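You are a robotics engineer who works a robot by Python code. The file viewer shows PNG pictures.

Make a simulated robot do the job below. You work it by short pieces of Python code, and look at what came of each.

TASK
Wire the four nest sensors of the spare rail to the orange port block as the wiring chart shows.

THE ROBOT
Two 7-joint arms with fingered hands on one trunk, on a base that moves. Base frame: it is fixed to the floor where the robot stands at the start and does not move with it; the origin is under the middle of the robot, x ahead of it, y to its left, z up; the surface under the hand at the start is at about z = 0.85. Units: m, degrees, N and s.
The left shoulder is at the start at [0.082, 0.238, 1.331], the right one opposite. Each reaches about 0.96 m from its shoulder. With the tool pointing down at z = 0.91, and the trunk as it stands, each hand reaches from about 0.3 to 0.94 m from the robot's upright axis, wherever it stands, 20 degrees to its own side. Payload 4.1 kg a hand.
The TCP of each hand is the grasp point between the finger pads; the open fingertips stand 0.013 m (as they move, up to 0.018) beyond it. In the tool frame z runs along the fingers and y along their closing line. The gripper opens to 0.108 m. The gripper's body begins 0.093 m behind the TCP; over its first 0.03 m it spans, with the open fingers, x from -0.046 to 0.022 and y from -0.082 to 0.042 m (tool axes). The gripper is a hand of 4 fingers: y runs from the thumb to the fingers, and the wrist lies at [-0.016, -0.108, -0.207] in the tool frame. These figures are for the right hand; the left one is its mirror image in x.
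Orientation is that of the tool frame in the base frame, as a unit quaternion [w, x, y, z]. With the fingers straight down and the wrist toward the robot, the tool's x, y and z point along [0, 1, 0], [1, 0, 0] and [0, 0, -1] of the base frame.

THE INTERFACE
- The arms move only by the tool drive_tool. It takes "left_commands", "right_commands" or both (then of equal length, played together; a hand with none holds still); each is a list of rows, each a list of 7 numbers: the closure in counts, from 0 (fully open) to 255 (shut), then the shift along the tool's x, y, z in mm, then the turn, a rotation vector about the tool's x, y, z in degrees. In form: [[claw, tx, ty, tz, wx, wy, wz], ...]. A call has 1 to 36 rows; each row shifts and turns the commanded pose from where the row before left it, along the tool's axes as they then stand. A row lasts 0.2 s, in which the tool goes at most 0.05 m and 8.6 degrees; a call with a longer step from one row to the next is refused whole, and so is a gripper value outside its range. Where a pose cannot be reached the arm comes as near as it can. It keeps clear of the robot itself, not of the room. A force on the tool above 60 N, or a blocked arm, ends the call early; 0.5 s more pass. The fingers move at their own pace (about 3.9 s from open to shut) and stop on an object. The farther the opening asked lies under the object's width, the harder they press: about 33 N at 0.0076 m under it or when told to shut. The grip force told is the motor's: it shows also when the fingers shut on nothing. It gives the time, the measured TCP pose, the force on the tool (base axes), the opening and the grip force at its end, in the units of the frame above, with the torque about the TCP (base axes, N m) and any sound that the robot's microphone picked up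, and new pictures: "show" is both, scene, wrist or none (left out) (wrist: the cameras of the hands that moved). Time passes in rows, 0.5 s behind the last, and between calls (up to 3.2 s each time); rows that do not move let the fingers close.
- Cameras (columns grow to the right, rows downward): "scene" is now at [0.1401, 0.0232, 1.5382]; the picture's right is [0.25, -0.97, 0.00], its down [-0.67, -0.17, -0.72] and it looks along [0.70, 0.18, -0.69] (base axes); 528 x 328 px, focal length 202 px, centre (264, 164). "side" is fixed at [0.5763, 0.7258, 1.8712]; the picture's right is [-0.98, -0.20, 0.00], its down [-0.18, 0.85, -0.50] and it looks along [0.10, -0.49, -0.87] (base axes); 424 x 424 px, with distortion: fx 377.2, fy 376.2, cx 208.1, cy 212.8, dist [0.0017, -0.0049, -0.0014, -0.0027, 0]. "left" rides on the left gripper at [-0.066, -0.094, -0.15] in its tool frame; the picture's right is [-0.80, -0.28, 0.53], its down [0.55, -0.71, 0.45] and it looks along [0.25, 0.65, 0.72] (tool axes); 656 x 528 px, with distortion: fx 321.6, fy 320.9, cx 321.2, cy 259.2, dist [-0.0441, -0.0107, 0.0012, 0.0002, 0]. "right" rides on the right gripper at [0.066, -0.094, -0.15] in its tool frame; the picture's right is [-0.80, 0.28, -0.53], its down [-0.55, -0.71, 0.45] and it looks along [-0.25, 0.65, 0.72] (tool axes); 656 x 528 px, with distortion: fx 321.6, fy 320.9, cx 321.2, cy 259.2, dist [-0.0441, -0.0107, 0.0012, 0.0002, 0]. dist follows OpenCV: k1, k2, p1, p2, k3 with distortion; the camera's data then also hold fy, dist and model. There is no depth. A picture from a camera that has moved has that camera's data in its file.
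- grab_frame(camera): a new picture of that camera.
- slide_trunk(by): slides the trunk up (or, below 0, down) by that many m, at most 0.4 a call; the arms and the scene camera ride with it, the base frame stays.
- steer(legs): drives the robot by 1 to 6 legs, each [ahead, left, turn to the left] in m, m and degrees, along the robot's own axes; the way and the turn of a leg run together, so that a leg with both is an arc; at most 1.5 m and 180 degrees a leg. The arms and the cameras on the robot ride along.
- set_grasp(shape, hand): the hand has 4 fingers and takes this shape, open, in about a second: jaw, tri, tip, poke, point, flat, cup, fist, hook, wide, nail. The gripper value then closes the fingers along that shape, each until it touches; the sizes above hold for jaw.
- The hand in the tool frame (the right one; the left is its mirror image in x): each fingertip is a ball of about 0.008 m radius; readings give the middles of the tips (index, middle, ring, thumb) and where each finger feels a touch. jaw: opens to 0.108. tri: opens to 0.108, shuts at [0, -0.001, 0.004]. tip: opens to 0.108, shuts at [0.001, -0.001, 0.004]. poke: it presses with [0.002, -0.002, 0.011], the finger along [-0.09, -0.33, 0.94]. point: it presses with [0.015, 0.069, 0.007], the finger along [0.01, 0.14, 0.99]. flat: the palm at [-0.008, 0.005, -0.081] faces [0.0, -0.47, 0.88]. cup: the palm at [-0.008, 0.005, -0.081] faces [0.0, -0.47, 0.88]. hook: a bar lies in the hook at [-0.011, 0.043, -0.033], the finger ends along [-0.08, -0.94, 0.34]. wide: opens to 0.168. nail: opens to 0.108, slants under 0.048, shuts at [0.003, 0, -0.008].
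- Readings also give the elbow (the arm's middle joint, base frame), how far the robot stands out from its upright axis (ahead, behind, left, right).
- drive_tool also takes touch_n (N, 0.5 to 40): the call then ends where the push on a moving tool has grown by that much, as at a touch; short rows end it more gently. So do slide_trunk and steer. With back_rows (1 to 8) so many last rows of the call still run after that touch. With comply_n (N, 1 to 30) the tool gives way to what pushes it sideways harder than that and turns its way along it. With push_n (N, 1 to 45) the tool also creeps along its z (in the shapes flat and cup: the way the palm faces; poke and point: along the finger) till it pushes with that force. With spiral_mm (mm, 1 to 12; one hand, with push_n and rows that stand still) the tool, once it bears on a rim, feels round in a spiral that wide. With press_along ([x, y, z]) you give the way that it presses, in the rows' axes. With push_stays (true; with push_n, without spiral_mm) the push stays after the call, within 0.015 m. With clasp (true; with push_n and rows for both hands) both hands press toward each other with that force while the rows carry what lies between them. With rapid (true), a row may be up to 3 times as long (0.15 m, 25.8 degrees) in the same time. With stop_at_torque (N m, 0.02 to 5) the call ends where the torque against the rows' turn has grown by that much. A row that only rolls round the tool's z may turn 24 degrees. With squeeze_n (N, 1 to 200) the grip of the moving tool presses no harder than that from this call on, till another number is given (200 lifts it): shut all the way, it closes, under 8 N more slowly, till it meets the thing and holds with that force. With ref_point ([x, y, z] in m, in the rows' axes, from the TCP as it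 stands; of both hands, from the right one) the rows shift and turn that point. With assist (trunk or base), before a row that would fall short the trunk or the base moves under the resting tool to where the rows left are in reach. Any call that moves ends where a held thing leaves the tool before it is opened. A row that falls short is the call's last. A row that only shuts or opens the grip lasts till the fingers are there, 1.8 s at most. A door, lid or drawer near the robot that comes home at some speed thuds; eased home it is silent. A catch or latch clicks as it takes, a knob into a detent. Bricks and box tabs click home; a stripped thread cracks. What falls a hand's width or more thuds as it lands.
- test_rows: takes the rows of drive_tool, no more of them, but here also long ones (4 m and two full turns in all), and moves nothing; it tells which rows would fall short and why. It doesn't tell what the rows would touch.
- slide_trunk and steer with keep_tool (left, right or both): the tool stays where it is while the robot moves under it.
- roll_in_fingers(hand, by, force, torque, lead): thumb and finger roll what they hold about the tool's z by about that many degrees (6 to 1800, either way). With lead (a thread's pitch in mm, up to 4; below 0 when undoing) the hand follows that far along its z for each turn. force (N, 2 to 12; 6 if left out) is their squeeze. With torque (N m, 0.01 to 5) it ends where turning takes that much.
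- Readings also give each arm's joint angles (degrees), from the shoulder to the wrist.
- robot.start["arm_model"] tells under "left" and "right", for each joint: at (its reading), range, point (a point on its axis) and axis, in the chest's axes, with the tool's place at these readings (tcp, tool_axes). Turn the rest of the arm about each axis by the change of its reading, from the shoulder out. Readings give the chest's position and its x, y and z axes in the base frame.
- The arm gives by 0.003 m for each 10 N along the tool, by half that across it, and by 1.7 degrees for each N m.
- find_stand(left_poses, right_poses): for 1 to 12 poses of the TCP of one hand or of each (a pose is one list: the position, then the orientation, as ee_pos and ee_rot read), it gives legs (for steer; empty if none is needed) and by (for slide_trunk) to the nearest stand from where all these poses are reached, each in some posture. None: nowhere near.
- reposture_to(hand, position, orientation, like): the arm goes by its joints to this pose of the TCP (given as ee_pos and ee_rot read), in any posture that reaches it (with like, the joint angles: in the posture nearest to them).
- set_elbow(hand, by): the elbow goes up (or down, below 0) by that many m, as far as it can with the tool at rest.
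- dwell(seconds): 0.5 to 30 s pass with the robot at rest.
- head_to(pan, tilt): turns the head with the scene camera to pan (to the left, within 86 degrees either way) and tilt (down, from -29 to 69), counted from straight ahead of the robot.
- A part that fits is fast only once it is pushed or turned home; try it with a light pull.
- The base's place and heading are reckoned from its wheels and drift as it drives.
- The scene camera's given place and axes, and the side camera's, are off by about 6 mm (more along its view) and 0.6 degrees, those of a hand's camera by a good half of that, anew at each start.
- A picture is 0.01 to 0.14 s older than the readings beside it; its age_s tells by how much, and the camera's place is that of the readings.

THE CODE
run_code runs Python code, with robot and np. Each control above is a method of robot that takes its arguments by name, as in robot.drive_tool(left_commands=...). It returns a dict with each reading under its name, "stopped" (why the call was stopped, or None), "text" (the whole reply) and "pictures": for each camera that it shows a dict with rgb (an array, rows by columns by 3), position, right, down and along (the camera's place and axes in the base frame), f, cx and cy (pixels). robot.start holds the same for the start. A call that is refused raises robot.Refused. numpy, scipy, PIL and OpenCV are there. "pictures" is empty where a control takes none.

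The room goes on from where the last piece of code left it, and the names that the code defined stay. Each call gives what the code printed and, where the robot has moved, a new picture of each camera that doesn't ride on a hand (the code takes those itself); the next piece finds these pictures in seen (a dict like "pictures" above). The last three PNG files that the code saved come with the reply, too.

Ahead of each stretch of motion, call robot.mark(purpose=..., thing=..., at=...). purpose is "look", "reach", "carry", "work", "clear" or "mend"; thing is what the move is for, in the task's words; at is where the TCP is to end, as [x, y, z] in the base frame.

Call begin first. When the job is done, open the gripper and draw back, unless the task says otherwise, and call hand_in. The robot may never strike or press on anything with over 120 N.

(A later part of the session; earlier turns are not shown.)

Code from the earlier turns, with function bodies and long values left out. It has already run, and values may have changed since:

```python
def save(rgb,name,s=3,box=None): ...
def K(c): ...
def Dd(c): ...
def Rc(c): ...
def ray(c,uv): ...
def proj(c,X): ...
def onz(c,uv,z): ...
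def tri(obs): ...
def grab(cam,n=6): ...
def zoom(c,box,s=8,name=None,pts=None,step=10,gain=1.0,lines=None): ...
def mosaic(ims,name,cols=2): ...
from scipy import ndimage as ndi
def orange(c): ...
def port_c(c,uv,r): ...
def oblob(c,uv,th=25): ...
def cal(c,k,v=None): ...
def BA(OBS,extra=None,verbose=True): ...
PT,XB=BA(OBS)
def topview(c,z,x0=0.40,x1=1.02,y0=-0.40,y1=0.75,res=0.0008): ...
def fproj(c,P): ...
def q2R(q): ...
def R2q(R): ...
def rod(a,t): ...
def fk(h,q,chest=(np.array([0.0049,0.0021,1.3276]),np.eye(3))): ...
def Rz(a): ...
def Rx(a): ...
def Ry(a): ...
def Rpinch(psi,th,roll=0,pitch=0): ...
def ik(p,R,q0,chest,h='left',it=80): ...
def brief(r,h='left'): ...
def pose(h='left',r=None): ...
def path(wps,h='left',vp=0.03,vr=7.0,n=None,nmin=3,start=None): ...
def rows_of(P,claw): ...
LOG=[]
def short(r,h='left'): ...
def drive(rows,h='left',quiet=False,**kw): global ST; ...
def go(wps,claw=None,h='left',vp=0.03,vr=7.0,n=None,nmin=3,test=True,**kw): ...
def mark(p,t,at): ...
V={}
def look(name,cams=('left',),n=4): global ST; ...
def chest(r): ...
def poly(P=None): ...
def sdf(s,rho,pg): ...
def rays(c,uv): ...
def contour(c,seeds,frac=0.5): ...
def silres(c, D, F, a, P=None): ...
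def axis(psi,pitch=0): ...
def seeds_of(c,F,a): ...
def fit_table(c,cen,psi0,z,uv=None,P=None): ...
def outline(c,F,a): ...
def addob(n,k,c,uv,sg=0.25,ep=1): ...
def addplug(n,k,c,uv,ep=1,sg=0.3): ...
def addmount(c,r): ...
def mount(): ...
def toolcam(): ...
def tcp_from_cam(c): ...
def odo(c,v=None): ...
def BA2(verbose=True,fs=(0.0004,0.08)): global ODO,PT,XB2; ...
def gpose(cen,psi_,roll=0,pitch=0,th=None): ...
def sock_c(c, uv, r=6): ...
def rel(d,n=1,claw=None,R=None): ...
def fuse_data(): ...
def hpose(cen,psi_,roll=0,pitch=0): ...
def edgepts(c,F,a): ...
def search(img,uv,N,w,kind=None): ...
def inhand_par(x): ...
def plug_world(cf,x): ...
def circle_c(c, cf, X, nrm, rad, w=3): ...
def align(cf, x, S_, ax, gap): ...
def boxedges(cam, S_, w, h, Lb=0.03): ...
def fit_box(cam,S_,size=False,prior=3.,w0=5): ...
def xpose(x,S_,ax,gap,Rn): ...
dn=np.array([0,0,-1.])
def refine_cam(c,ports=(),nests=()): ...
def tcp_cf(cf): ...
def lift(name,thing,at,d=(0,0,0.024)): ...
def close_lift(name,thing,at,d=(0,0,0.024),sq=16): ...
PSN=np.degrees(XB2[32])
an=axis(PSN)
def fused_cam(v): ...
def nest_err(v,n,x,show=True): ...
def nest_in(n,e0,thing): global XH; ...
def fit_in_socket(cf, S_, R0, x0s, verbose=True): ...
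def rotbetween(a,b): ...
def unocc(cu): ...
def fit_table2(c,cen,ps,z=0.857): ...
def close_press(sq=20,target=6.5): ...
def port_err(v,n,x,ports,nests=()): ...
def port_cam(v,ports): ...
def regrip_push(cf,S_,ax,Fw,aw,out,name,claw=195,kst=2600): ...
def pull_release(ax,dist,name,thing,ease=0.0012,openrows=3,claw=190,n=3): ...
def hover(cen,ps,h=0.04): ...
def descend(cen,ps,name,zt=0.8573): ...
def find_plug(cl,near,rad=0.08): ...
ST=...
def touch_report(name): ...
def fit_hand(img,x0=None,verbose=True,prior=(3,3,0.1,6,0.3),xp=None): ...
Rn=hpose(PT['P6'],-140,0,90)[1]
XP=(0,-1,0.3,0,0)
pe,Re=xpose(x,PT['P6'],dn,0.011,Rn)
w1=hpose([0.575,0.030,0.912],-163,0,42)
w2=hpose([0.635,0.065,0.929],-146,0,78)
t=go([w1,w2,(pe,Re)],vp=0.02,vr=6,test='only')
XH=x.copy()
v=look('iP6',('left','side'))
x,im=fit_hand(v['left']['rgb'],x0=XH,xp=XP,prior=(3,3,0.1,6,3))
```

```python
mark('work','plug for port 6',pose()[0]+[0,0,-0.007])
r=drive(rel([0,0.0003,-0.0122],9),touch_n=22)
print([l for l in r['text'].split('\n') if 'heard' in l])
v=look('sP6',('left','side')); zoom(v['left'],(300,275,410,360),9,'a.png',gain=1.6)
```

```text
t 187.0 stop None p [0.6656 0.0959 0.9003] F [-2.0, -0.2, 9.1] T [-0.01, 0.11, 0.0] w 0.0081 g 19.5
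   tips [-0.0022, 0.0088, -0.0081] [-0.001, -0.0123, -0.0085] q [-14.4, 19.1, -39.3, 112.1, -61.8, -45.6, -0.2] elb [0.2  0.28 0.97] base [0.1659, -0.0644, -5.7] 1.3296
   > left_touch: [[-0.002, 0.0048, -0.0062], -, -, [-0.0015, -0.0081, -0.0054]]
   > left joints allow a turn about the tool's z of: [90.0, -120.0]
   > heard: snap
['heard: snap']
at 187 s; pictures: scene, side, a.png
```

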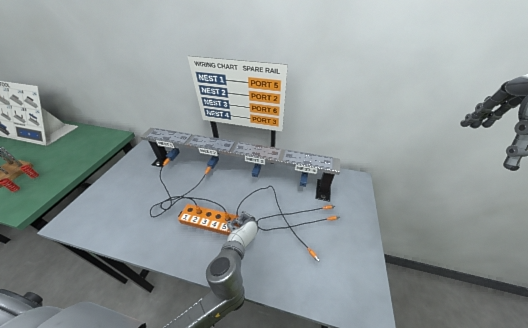

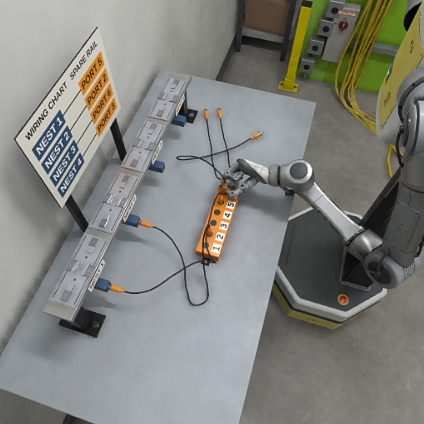

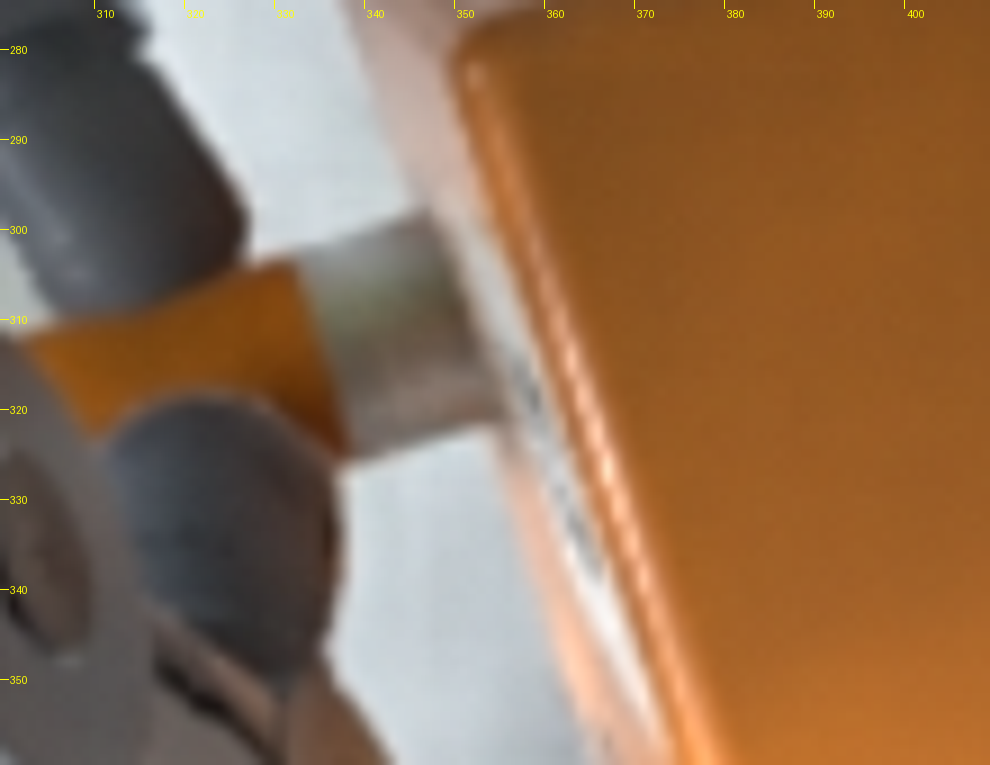

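```python
ok=pull_release(dn,(9.1+3.3)/1800,'uP6','plug in port 6',claw=196,openrows=4); print(ok); short(ST)
```

```text
t 188.5 stop None p [0.6667 0.097  0.9021] F [-1.7, 0.1, -6.1] T [-0.02, 0.0, -0.05] w 0.0063 g 19.9
   tips [-0.0041, 0.0102, -0.0069] [-0.0024, -0.0114, -0.0092] q [-14.3, 19.1, -39.4, 112.6, -61.2, -46.1, -1.0] elb [0.2  0.28 0.97] base [0.1659, -0.0644, -5.7] 1.3289
   > left_mean force: [-2.17, 0.33, -5.4]
   > left_touch: [[-0.0046, 0.0051, -0.0062], -, -, [-0.002, -0.0074, -0.0058]]
   > right_mean force: [0.02, 0.21, 0.16]
   > left joints allow a turn about the tool's z of: [90.0, -120.0]
pull 6.1 5.4
True
t 190.0 stop None p [0.6665 0.0967 0.9024] F [0.2, 0.3, 0.6] T [0.01, 0.01, 0.05] w 0.0257 g 0.1
   tips [-0.0022, 0.0209, -0.0068] [0.0003, -0.0214, -0.0087] q [-14.3, 19.1, -39.4, 112.6, -61.4, -46.1, -0.9] elb [0.2  0.28 0.97] base [0.1659, -0.0644, -5.7] 1.329
   > left_mean force: [-0.28, 0.32, -0.3]
   > right_mean force: [-0.11, -0.08, -0.16]
   > left joints allow a turn about the tool's z of: [90.0, -120.0]
at 190 s; pictures: scene, side, a.png, c.png
```

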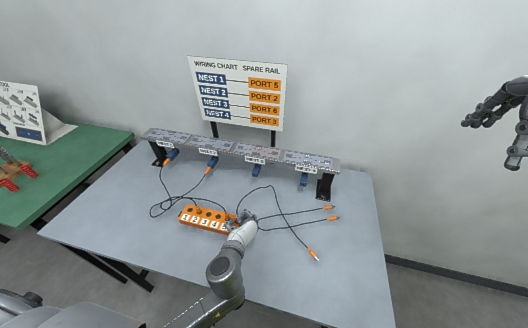

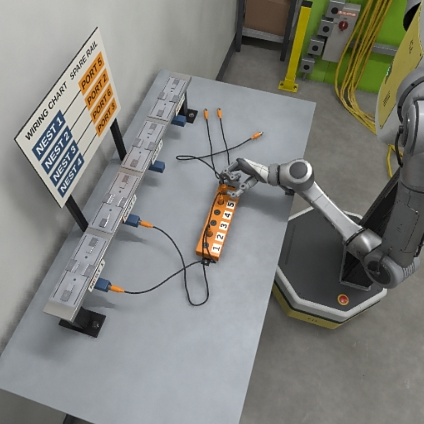

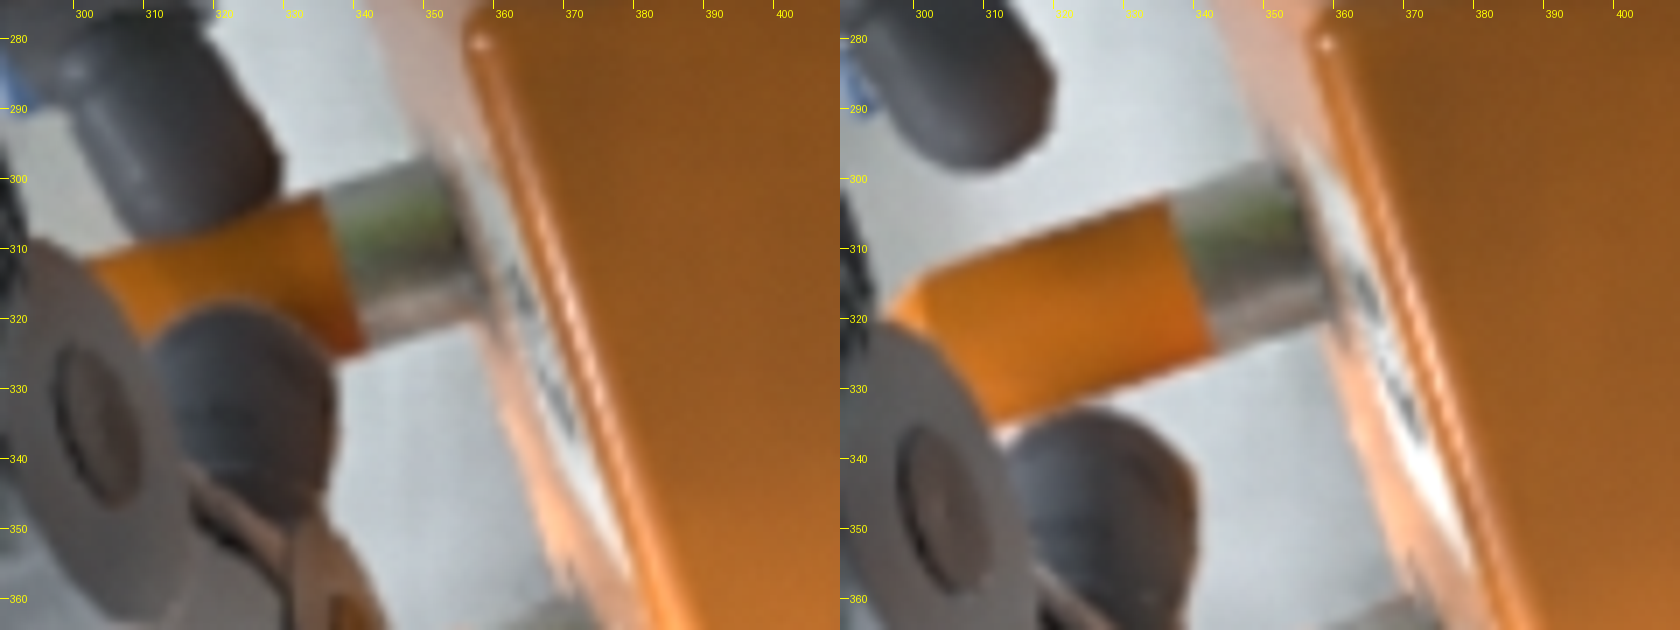

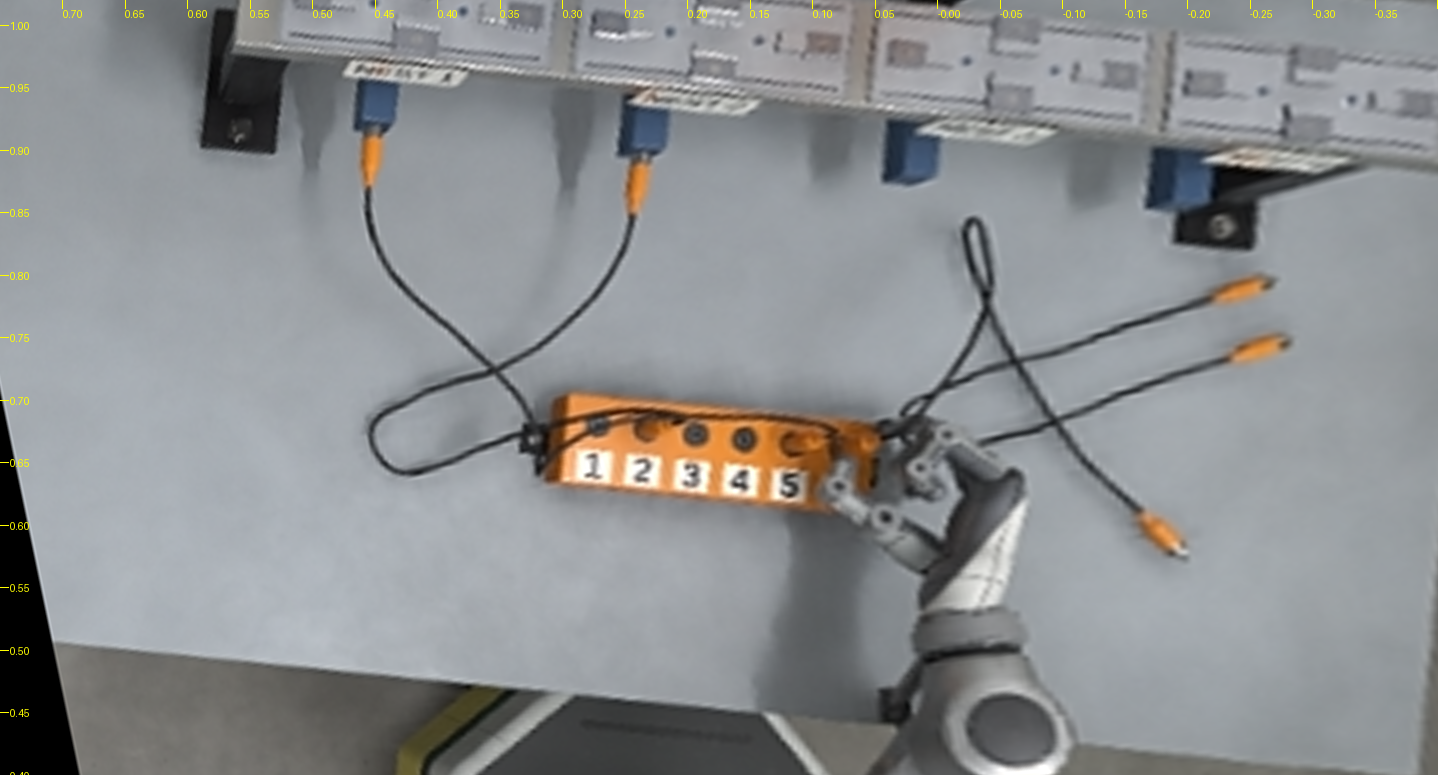

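```python
v=V['uP6o']
cs=cal(odo(v['side']),'side'); cc=cal(v['scene'],'scene')
res={}
for nm,near,ps0 in [('D1',(0.592,-0.175),-132),('C1',(0.789,-0.24),-71),('C2',(0.742,-0.253),-70)]:
    for c_ in (cs,cc):
        b=find_plug(c_,near,0.03)
        if b is None: print(nm,'none'); continue
        o=fit_table(c_,b[2],ps0,0.857,b[1]); print(nm,b[2].round(4),o[0].round(4),round(o[1],1),round(o[3],2)); res.setdefault(nm,[]).append(o[:2])
cen=np.mean([o[0] for o in res['D1']],0); ps=np.mean([o[1] for o in res['D1']]); print(cen,ps)
p0,R0=pose()
W=[(p0+0.032*axis(-140)+[0,0,0.012],R0),hpose([0.60,-0.04,0.945],-137,0,55),hover(cen,ps,0.04)]
t=go(W,196,test='only',vp=0.035,vr=7.5)
print(t['text'])
for roll in (0,10,20,30):
    pn,Rn=hpose(PT['N3']-0.04*an,PSN,roll)
    P=[pose()]+W+[hpose(cen,ps),hpose(cen+[0,0,0.03],ps),hpose([0.68,-0.17,0.915],-75,roll*0.4),hpose([0.78,-0.06,0.93],-25,roll*0.8),(pn,Rn),(pn+0.025*an,Rn)]
    t=robot.test_rows(left_commands=rows_of(P,196)); print(roll,t['text'][:400])
save(v['scene']['rgb'],'b.png',5,(160,130,380,290))
```

```text
D1 [ 0.5948 -0.1748  0.857 ] [ 0.5917 -0.1766  0.857 ] -136.4 0.7
D1 [ 0.596  -0.1743  0.857 ] [ 0.5936 -0.1767  0.857 ] -134.4 0.86
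C1 [ 0.7873 -0.239   0.857 ] [ 0.7883 -0.2421  0.857 ] -73.4 0.74
C1 [ 0.788 -0.238  0.857] [ 0.789  -0.2414  0.857 ] -70.5 0.98
C2 [ 0.7404 -0.2536  0.857 ] [ 0.7409 -0.256   0.857 ] -70.8 1.13
C2 [ 0.7403 -0.2512  0.857 ] [ 0.7422 -0.2556  0.857 ] -69.6 0.81
[ 0.5926 -0.1766  0.857 ] -135.3603038359543
test: every row is in reach
left fingertips at the last pose, as now bent (base frame): [[0.596, -0.177, 0.898], [0.596, -0.14, 0.935], [0.607, -0.123, 0.937], [0.568, -0.147, 0.898]] 15
every row is in reach
left fingertips at the last pose, as now bent (base frame): [[0.596, -0.177, 0.898], [0.596, -0.14, 0.935], [0.607, -0.123, 0.937], [0.568, -0.147, 0.898]]
0 every row is in reach
left fingertips at the last pose, as now bent (base frame): [[0.842, 0.092, 0.921], [0.814, 0.069, 0.958], [0.794, 0.067, 0.96], [0.837, 0.052, 0.921]]
10 every row is in reach
left fingertips at the last pose, as now bent (base frame): [[0.842, 0.092, 0.918], [0.814, 0.076, 0.959], [0.794, 0.074, 0.961], [0.837, 0.052, 0.925]]
20 every row is in reach
left fingertips at the last pose, as now bent (base frame): [[0.842, 0.092, 0.914], [0.815, 0.083, 0.958], [0.795, 0.081, 0.961], [0.837, 0.054, 0.928]]
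30 every row is in reach
left fingertips at the last pose, as now bent (base frame): [[0.842, 0.091, 0.911], [0.816, 0.09, 0.956], [0.796, 0.088, 0.959], [0.838, 0.056, 0.931]]
at 190 s; pictures: scene, side, b.png
```

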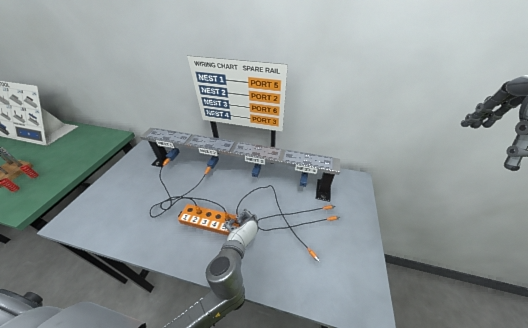

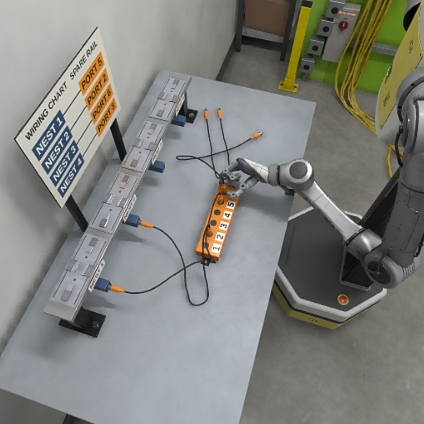

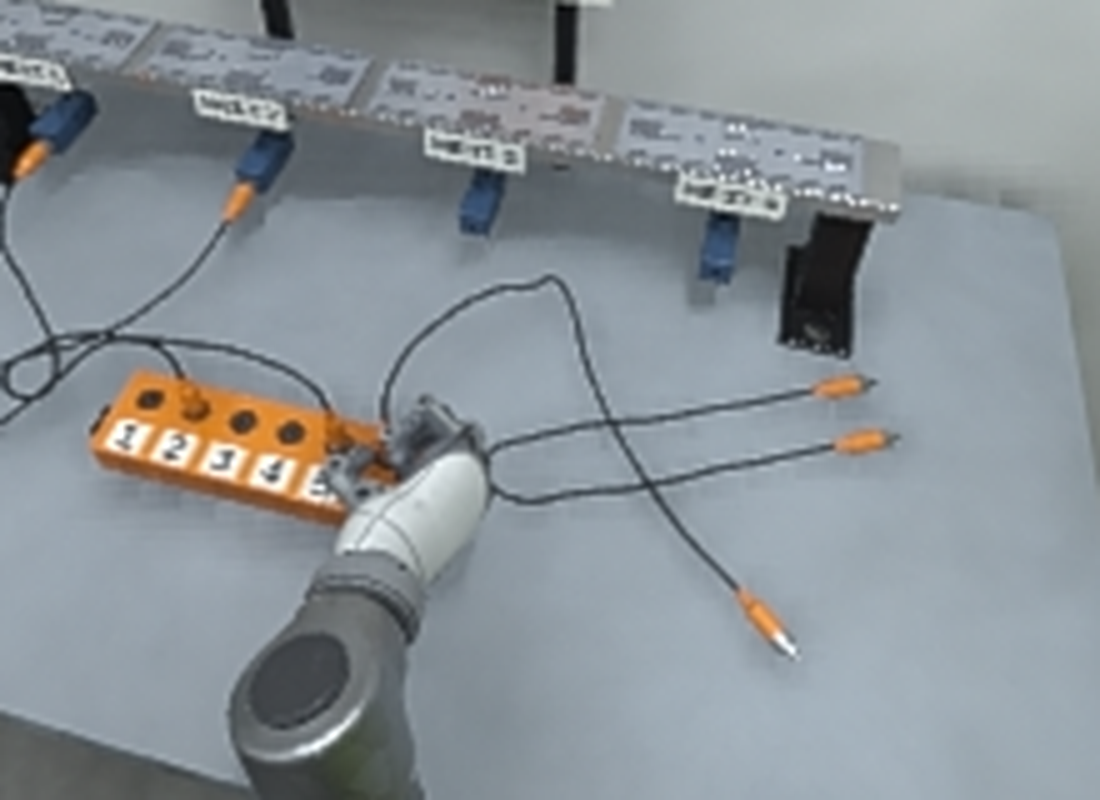

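```python
mark('reach','plug for nest 3 sensor',hpose(cen,ps)[0])
r=go(W,196,test=False,vp=0.035,vr=7.5)
v=look('hD1',('left','side')); addmount(v['left'],ST)
cf=fused_cam(v)
c2,ps2,e_,n_=fit_table2(cf,cen,ps); c2,ps2,e_,n_=fit_table2(cf,c2,ps2); print(c2,ps2,e_,n_)
a_=axis(ps2); u0,v0=np.round(proj(cf,c2)[0]).astype(int)
zoom(cf,(u0-60,v0-50,u0+60,v0+50),7,'a.png',gain=1.2,lines=outline(cf,c2+0.0105*a_,a_))
print(tcp_cf(cf)[0],W[-1][0])
for k in ['h2D2','t2D2','c2D2']:
    s_=V[k]['st']; print(k,s_['left_ee_pos'],tcp_cf(fused_cam(V[k]))[0],s_['left_force'],s_.get('left_touch'))
for r_ in LOG:
    if 170<r_['t']<177: print(r_['t'],r_['left_ee_pos'],r_['left_force'],r_.get('left_touch'),r_['stopped'])
print(hpose(c2,ps2)[0])
```

```text
t 193.8 stop None p [ 0.5779 -0.1642  0.8917] F [0.9, -0.2, -0.3] T [0.0, 0.01, 0.03] w 0.025 g 0.1
   tips [-0.0023, 0.0196, -0.0064] [0.0003, -0.0214, -0.0087] q [8.5, 12.7, -45.9, 122.0, 22.0, -74.9, 26.4] elb [0.35 0.22 0.96] base [0.1659, -0.0644, -5.7] 1.3284
   > left joints allow a turn about the tool's z of: [240.0, -50.0]
[ 0.5942 -0.1739  0.857 ] -134.77774844490378 0.07742293060835514 69
[ 0.5777 -0.164   0.8911] [ 0.5802 -0.1643  0.8918]
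h2D2 [0.5307, 0.0356, 0.8984] [0.5294 0.0348 0.8978] [-0.9, -0.1, 0.0] None
t2D2 [0.5269, 0.0206, 0.851] [0.5269 0.0205 0.8513] [-0.4, 0.4, 0.1] None
c2D2 [0.5279, 0.0209, 0.8509] [0.5272 0.0206 0.8508] [0.9, -0.6, 0.9] [[-0.0041, 0.0056, -0.0073], None, None, [-0.0018, -0.0067, -0.007]]
170.7 [0.5307, 0.0356, 0.8984] [-0.9, -0.1, 0.0] None None
172.3 [0.5278, 0.0204, 0.856] [-0.3, 0.2, 0.1] None None
174.0 [0.5269, 0.0206, 0.851] [-0.4, 0.4, 0.1] None stopped in row 6 (left hand): the force on the tool changed by as much as was asked; the commanded pose now lies on the row's line, as far along as the tool got
174.7 [0.5281, 0.0206, 0.8513] [-0.5, -0.2, 1.1] [None, None, None, [0.0046, -0.0152, -0.0006]] None
176.4 [0.5279, 0.0209, 0.8509] [0.9, -0.6, 0.9] [[-0.0041, 0.0056, -0.0073], None, None, [-0.0018, -0.0067, -0.007]] None
[ 0.5945 -0.1743  0.8518]
at 194 s; pictures: scene, side, a.png
```

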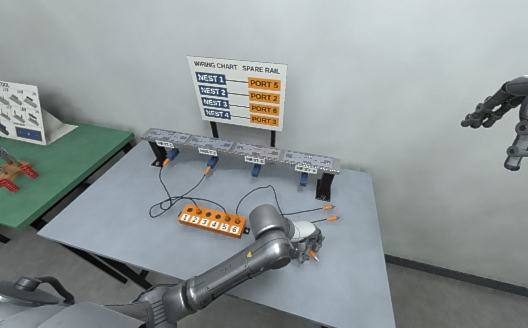

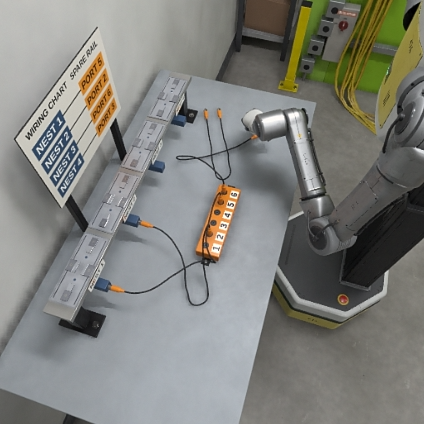

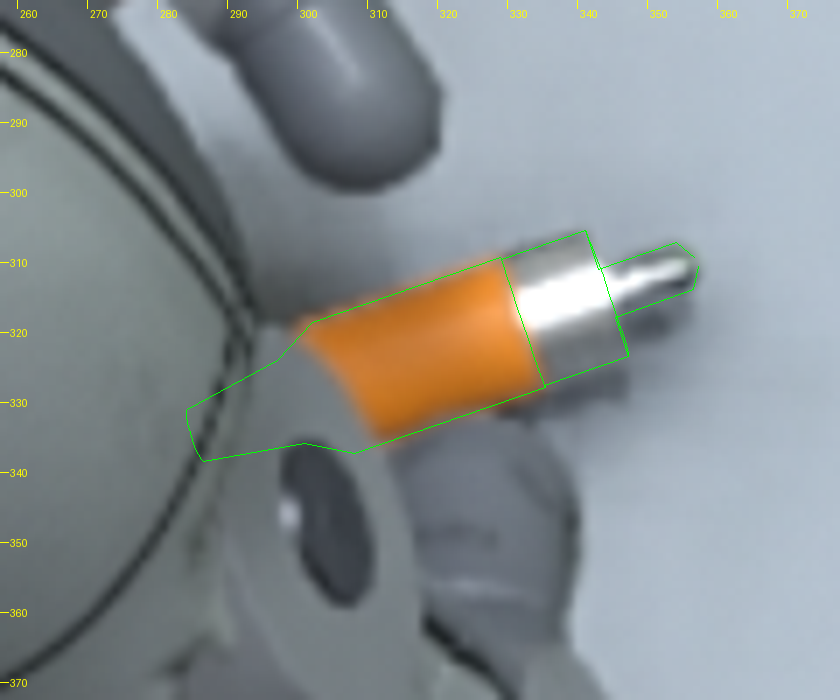

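```python
def descend_n(cen,ps,name,vv,lat=-0.0005):
    cen=np.r_[cen[:2],0.857]+Rz(ps)@np.array([0.0005,lat,0]); p,R=hpose(cen,ps)
    st=tcp_cf(fused_cam(vv))
    P=path([(p+[0,0,0.020],R),(p+[0,0,0.003],R)],vp=0.014,start=st)
    drive(rows_of(P,196),quiet=True)
    r=drive(rel([0,0,-0.007],7),touch_n=2.2)
    return touch_report(name)
o,im=descend_n(c2,ps2,'tD1',V['hD1']); im.save('a.png')
```

```text
t 197.1 stop stopped in row 6 (left hand): the force on the tool changed by as much as was asked; the commanded pose now lies on the row's line, as far along as the tool got p [ 0.5965 -0.1732  0.8517] F [0.0, 0.1, 1.2] T [0.01, -0.02, -0.01] w 0.0241 g 0.1
   tips [-0.0023, 0.0196, -0.0064] [0.0, -0.0198, -0.0092] q [9.4, 12.8, -47.3, 114.0, 21.7, -66.7, 25.5] elb [0.35 0.22 0.96] base [0.1659, -0.0644, -5.7] 1.3279
   > left_touch: [-, -, -, [0.0049, -0.0154, -0.0016]]
   > left joints allow a turn about the tool's z of: [230.0, -50.0]
   > stopped in row 6 (left hand): the force on the tool changed by as much as was asked; the commanded pose now lies on the row's line, as far along as the tool got
tcp [ 0.5967 -0.174   0.8517] ball z [np.float64(0.859), np.float64(0.8598)] up 0.09641323272358004 plug off (along,left mm, yaw) [ 1.2507 -0.9132 -0.5174]
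at 197 s; pictures: scene, side, a.png
```

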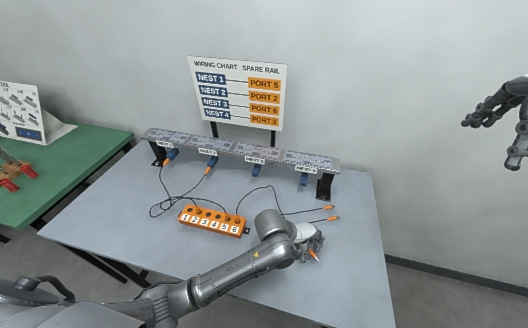

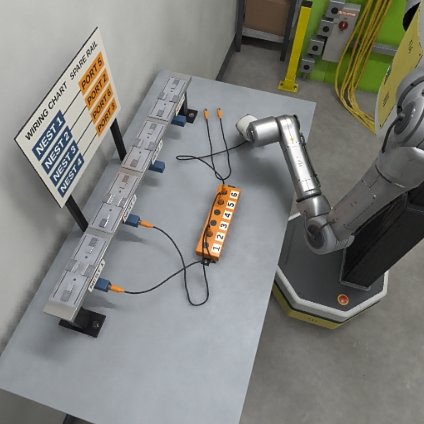

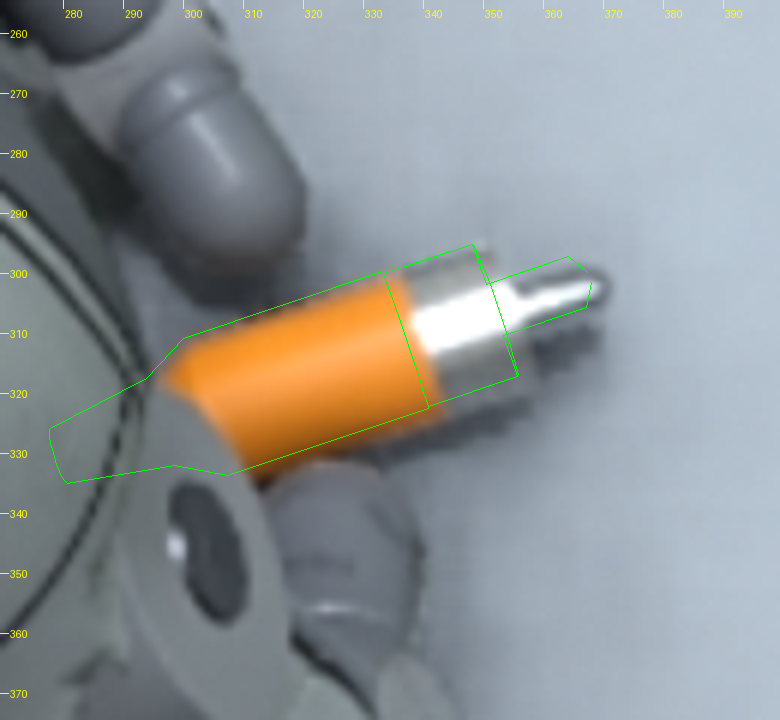

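```python
def close_lift_n(name,thing,at,d=(0,0,0.024),sq=20):
    r=drive([[255,0,0,0,0,0,0]]*2,squeeze_n=sq)
    assert 0.006<r['left_width']<0.012 and r['left_grip_force']>5
    mark('carry',thing,at)
    r=drive(rel([0,0,0.005],1)+rel(d,3))
    v=look(name,('left','side')); addmount(v['left'],ST)
    x,im=fit_hand(v['left']['rgb'],xp=XP); im.save('a.png'); return x
x=close_lift_n('lD1','plug for nest 3 sensor',hpose(PT['N3']-0.04*an,PSN,15)[0])
```

```text
t 198.8 stop None p [ 0.597  -0.1732  0.8515] F [0.2, -0.1, -0.8] T [-0.03, 0.02, -0.02] w 0.0082 g 9.2
   tips [-0.0031, 0.0109, -0.0064] [-0.0014, -0.0131, -0.0092] q [9.4, 12.9, -47.2, 114.0, 21.8, -66.6, 25.4] elb [0.35 0.22 0.96] base [0.1659, -0.0644, -5.7] 1.3279
   > left_mean force: [-0.02, 0.09, 0.49]
   > left_touch: [[-0.0015, 0.0058, -0.0073], -, -, [-0.0008, -0.0069, -0.0077]]
   > right_mean force: [-0.03, 0.04, 0.03]
   > left joints allow a turn about the tool's z of: [230.0, -50.0]
t 200.1 stop None p [ 0.5959 -0.1748  0.8783] F [-0.7, 0.3, 0.2] T [0.01, 0.03, 0.0] w 0.0082 g 9.2
   tips [-0.0031, 0.0109, -0.0064] [-0.0014, -0.0131, -0.0092] q [10.7, 12.8, -46.7, 117.8, 22.0, -70.9, 27.3] elb [0.36 0.22 0.96] base [0.1659, -0.0644, -5.7] 1.3279
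   > left_touch: [[-0.0016, 0.0062, -0.0068], -, -, [-0.0011, -0.0067, -0.0075]]
   > left joints allow a turn about the tool's z of: [230.0, -50.0]
in hand (along,left,up mm; yaw,pitch deg) [ 1.05 -0.52  0.32 -0.39 -0.07] score 26.7
at 200 s; pictures: scene, side, a.png
```

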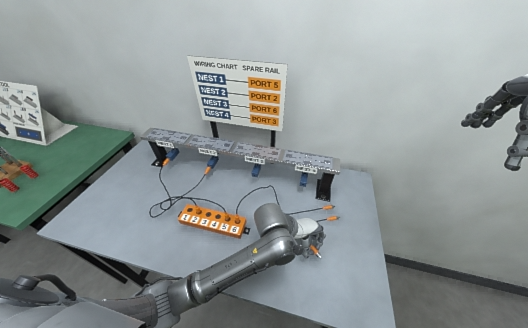

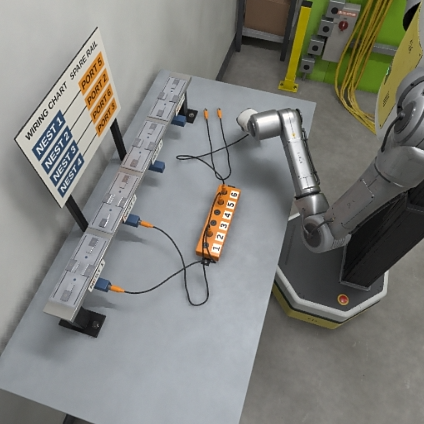

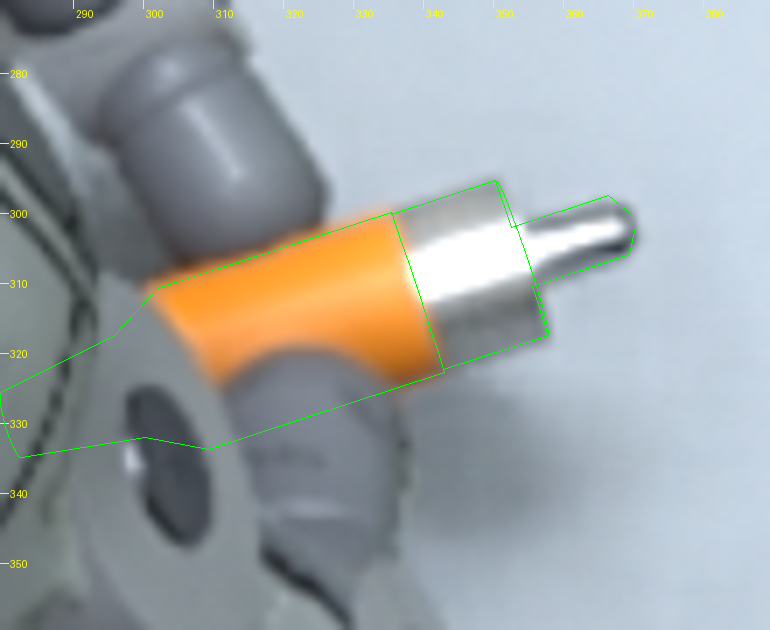

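```python
v=look('l2D1',('side','scene'))
cs=cal(odo(v['side']),'side'); cc=cal(v['scene'],'scene')
def darkness(c):
    g=np.asarray(c['rgb'],float).mean(2); return ndi.median_filter(g,7)-g
def cord3d(cs,cc,box,zs,res=0.002,thr=25):
    ds,dc=darkness(cs),darkness(cc)
    Xg,Yg,Zg=np.meshgrid(np.arange(box[0],box[1],res),np.arange(box[2],box[3],res),zs,indexing='ij'); P=np.stack([Xg.ravel(),Yg.ravel(),Zg.ravel()],1)
    a=fproj(cs,P); b=fproj(cc,P)
    s=np.minimum(ndi.map_coordinates(ds,[a[:,1],a[:,0]],order=1),ndi.map_coordinates(dc,[b[:,1],b[:,0]],order=1))
    return P[s>thr],s[s>thr]
P3,s3=cord3d(cs,cc,(0.66,0.86,-0.04,0.11),np.arange(0.852,1.0,0.002),thr=45)
for x0 in np.arange(0.67,0.85,0.015):
    m=np.abs(P3[:,0]-x0)<0.0011
    Q=P3[m]; Q=Q[np.argsort(-Q[:,2])][:3]; print(round(x0,3),Q.round(3).tolist())
topview(cs,0.854).save('c.png')
```

```text
0.67 [[0.67, 0.092, 0.954], [0.67, 0.09, 0.952], [0.67, 0.092, 0.952]]
0.685 [[0.686, 0.084, 0.966], [0.684, 0.086, 0.964], [0.686, 0.086, 0.964]]
0.7 [[0.7, 0.068, 0.984], [0.7, 0.066, 0.982], [0.7, 0.068, 0.982]]
0.715 [[0.714, 0.044, 0.998], [0.714, 0.046, 0.998], [0.714, 0.044, 0.996]]
0.73 [[0.73, -0.026, 0.994], [0.73, -0.028, 0.99], [0.73, -0.028, 0.988]]
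0.745 [[0.744, 0.04, 0.97], [0.744, 0.04, 0.968], [0.746, 0.038, 0.968]]
0.76 [[0.76, 0.036, 0.958], [0.76, 0.036, 0.956], [0.76, 0.038, 0.956]]
0.775 [[0.774, 0.028, 0.948], [0.774, 0.026, 0.946], [0.774, 0.028, 0.946]]
0.79 [[0.79, 0.016, 0.932], [0.79, 0.018, 0.93], [0.79, 0.014, 0.93]]
0.805 [[0.804, 0.006, 0.918], [0.804, 0.006, 0.916], [0.804, 0.008, 0.916]]
0.82 [[0.82, 0.0, 0.906], [0.82, 0.01, 0.898], [0.82, 0.008, 0.896]]
0.835 [[0.834, -0.002, 0.894], [0.834, 0.002, 0.892], [0.834, 0.0, 0.892]]
at 200 s; pictures: c.png
```

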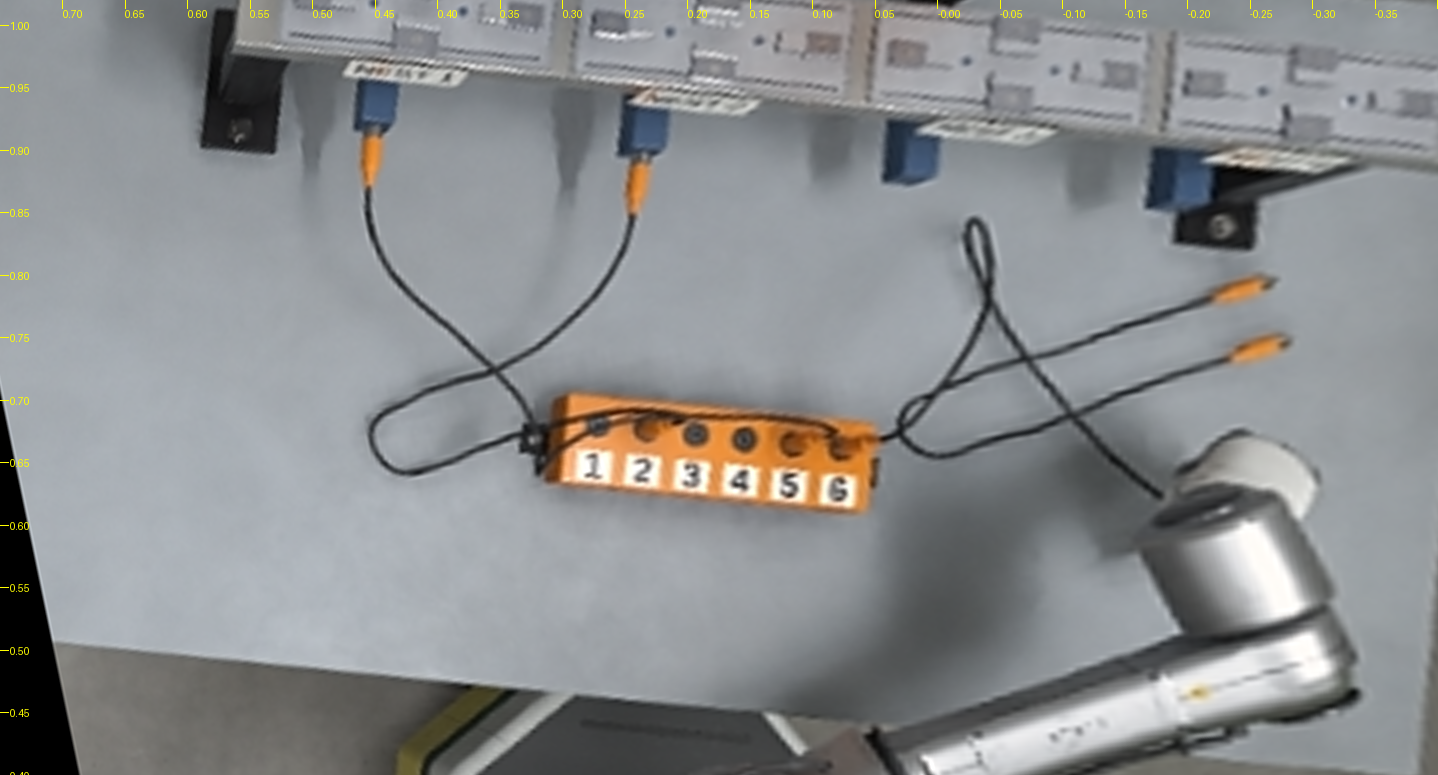

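```python
XH=x.copy()
Rn=hpose(PT['N3'],PSN,22)[1]; pe,Re=xpose(XH,PT['N3'],an,0.011,Rn)
W=[hpose([0.675,-0.165,0.908],-85,6),hpose([0.765,-0.09,0.938],-40,14),hpose([0.808,0.005,0.953],-15,20),(pe+[-0.002,-0.012,0.016],Re),(pe,Re)]
mark('carry','plug for nest 3 sensor',pe)
t=go(W,vp=0.025,vr=6.5,test='only')
if 'every row' in t['text']:
    r=go(W,vp=0.025,vr=6.5,test=False)
    v=look('pN3',('left','side')); addmount(v['left'],ST)
    x,im=fit_hand(v['left']['rgb'],xp=(0,-1,0.8,0,0),prior=(3,3,0.1,6,1)); im.save('a.png')
    if r['stopped'] is None: cf,S2=nest_err(v,'N3',x)
    save(v['left']['rgb'],'c.png',1.5)
```

```text
test: every row is in reach
left fingertips at the last pose, as now bent (base frame): [[0.818, 0.087, 0.919], [0.787, 0.092, 0.969], [0.767, 0.093, 0.97], [0.814, 0.065, 0.929]] 25
t 205.6 stop None p [0.8156 0.0739 0.9153] F [-0.4, -0.3, -1.2] T [-0.02, 0.01, -0.02] w 0.0094 g 9.4
   tips [-0.0031, 0.0109, -0.0064] [-0.0014, -0.0131, -0.0092] q [25.1, 16.1, -29.5, 101.3, 2.6, -110.4, 135.4] elb [0.46 0.22 1.  ] base [0.1659, -0.0644, -5.7] 1.3281
   > left_touch: [[-0.0033, 0.0063, -0.0068], -, -, [-0.0017, -0.0071, -0.0079]]
   > left joints allow a turn about the tool's z of: [360.0, -10.0]
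in hand (along,left,up mm; yaw,pitch deg) [ 1.25 -0.36  0.8  -3.5  -0.14] score 20.2
box prior 0.01 shift [1.6043 0.0939 0.3054] depth -0.0 res 0.21 tip err [-11.8909  -0.9133   2.5904]
box prior 10 shift [ 1.2188 -0.2304  2.8729] depth -2.62 res 0.07 tip err [-11.5397  -0.5522   0.0229]
axis [ 0.9983 -0.0534  0.0215]
at 206 s; pictures: scene, side, a.png, b.png, c.png
```

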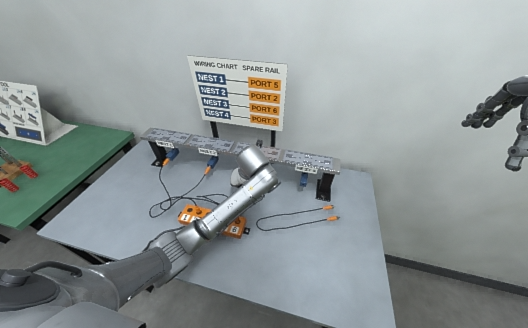

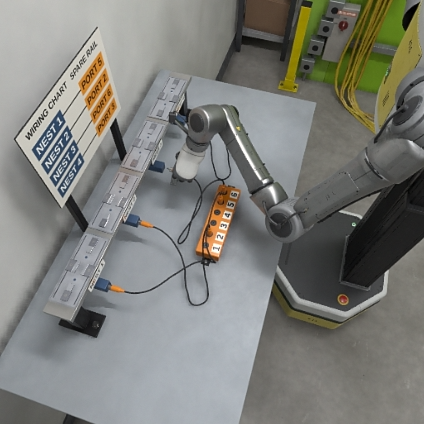

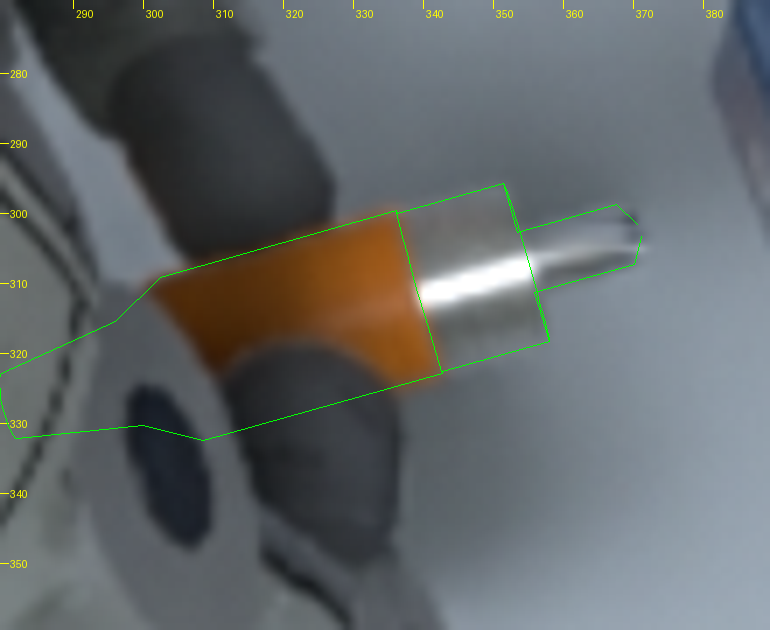

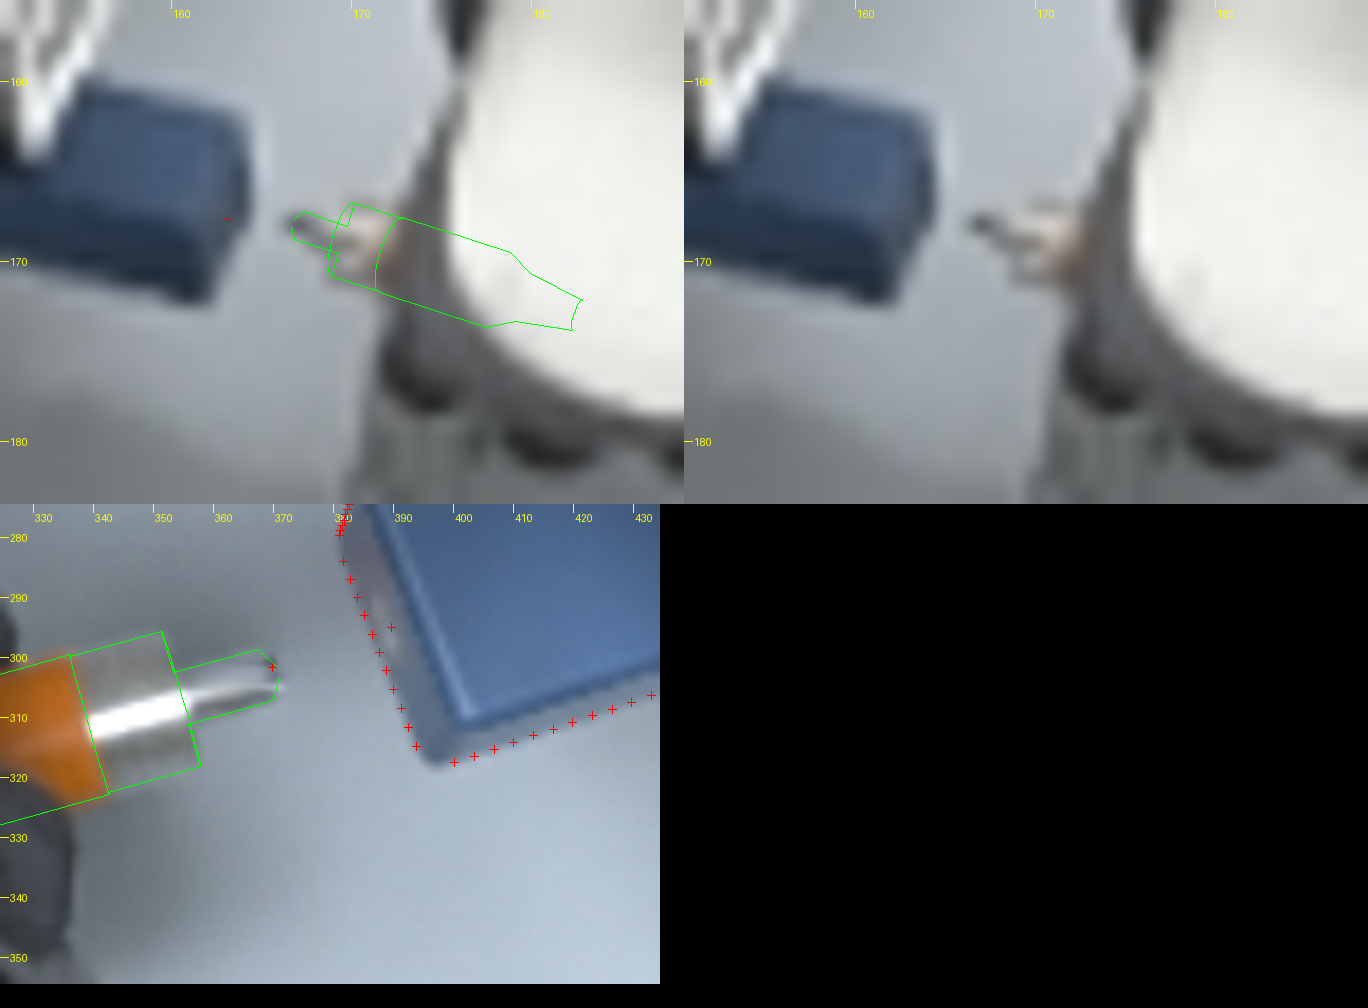

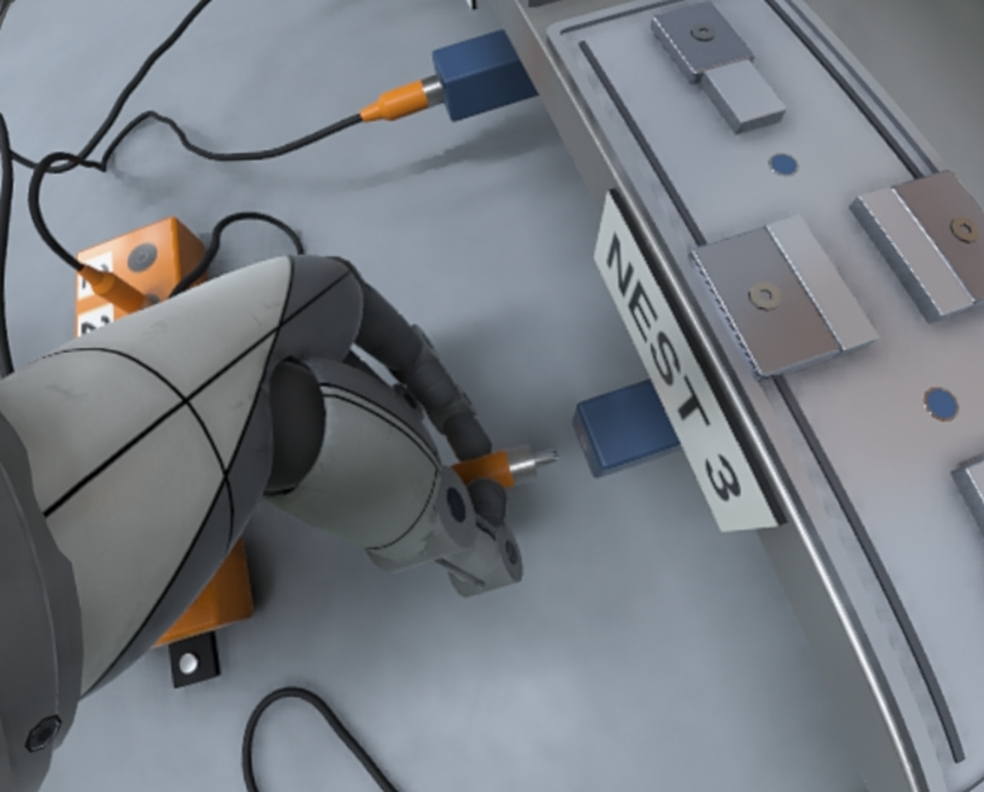

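```python
v2=look('p2N3',('side',),n=12); cs=cal(odo(v2['side']),'side')
o=fit_box(cs,PT['N3'],prior=0.01); print(o[1],o[3])
Ss=o[0]
Fw,aw=plug_world(cf,x); S3=fit_box(cf,PT['N3'],prior=10)[0]
u0,v0=np.round(proj(cs,PT['N3'])[0]).astype(int); bx=(u0-10,v0-10,u0+14,v0+10)
mosaic([zoom(cs,bx,26,gain=1.3,lines=outline(cs,Fw-S2+Ss,aw),pts=np.r_[o[4],fproj(cs,Ss)]),zoom(cs,bx,26,gain=1.3,lines=outline(cs,Fw-S3+Ss,aw)),zoom(cs,bx,26,gain=1.3)],'b.png')
```

```text
[ 0.566  -0.6603  0.6289 12.77   13.    ] 0.10521267833890147
at 206 s; pictures: b.png
```

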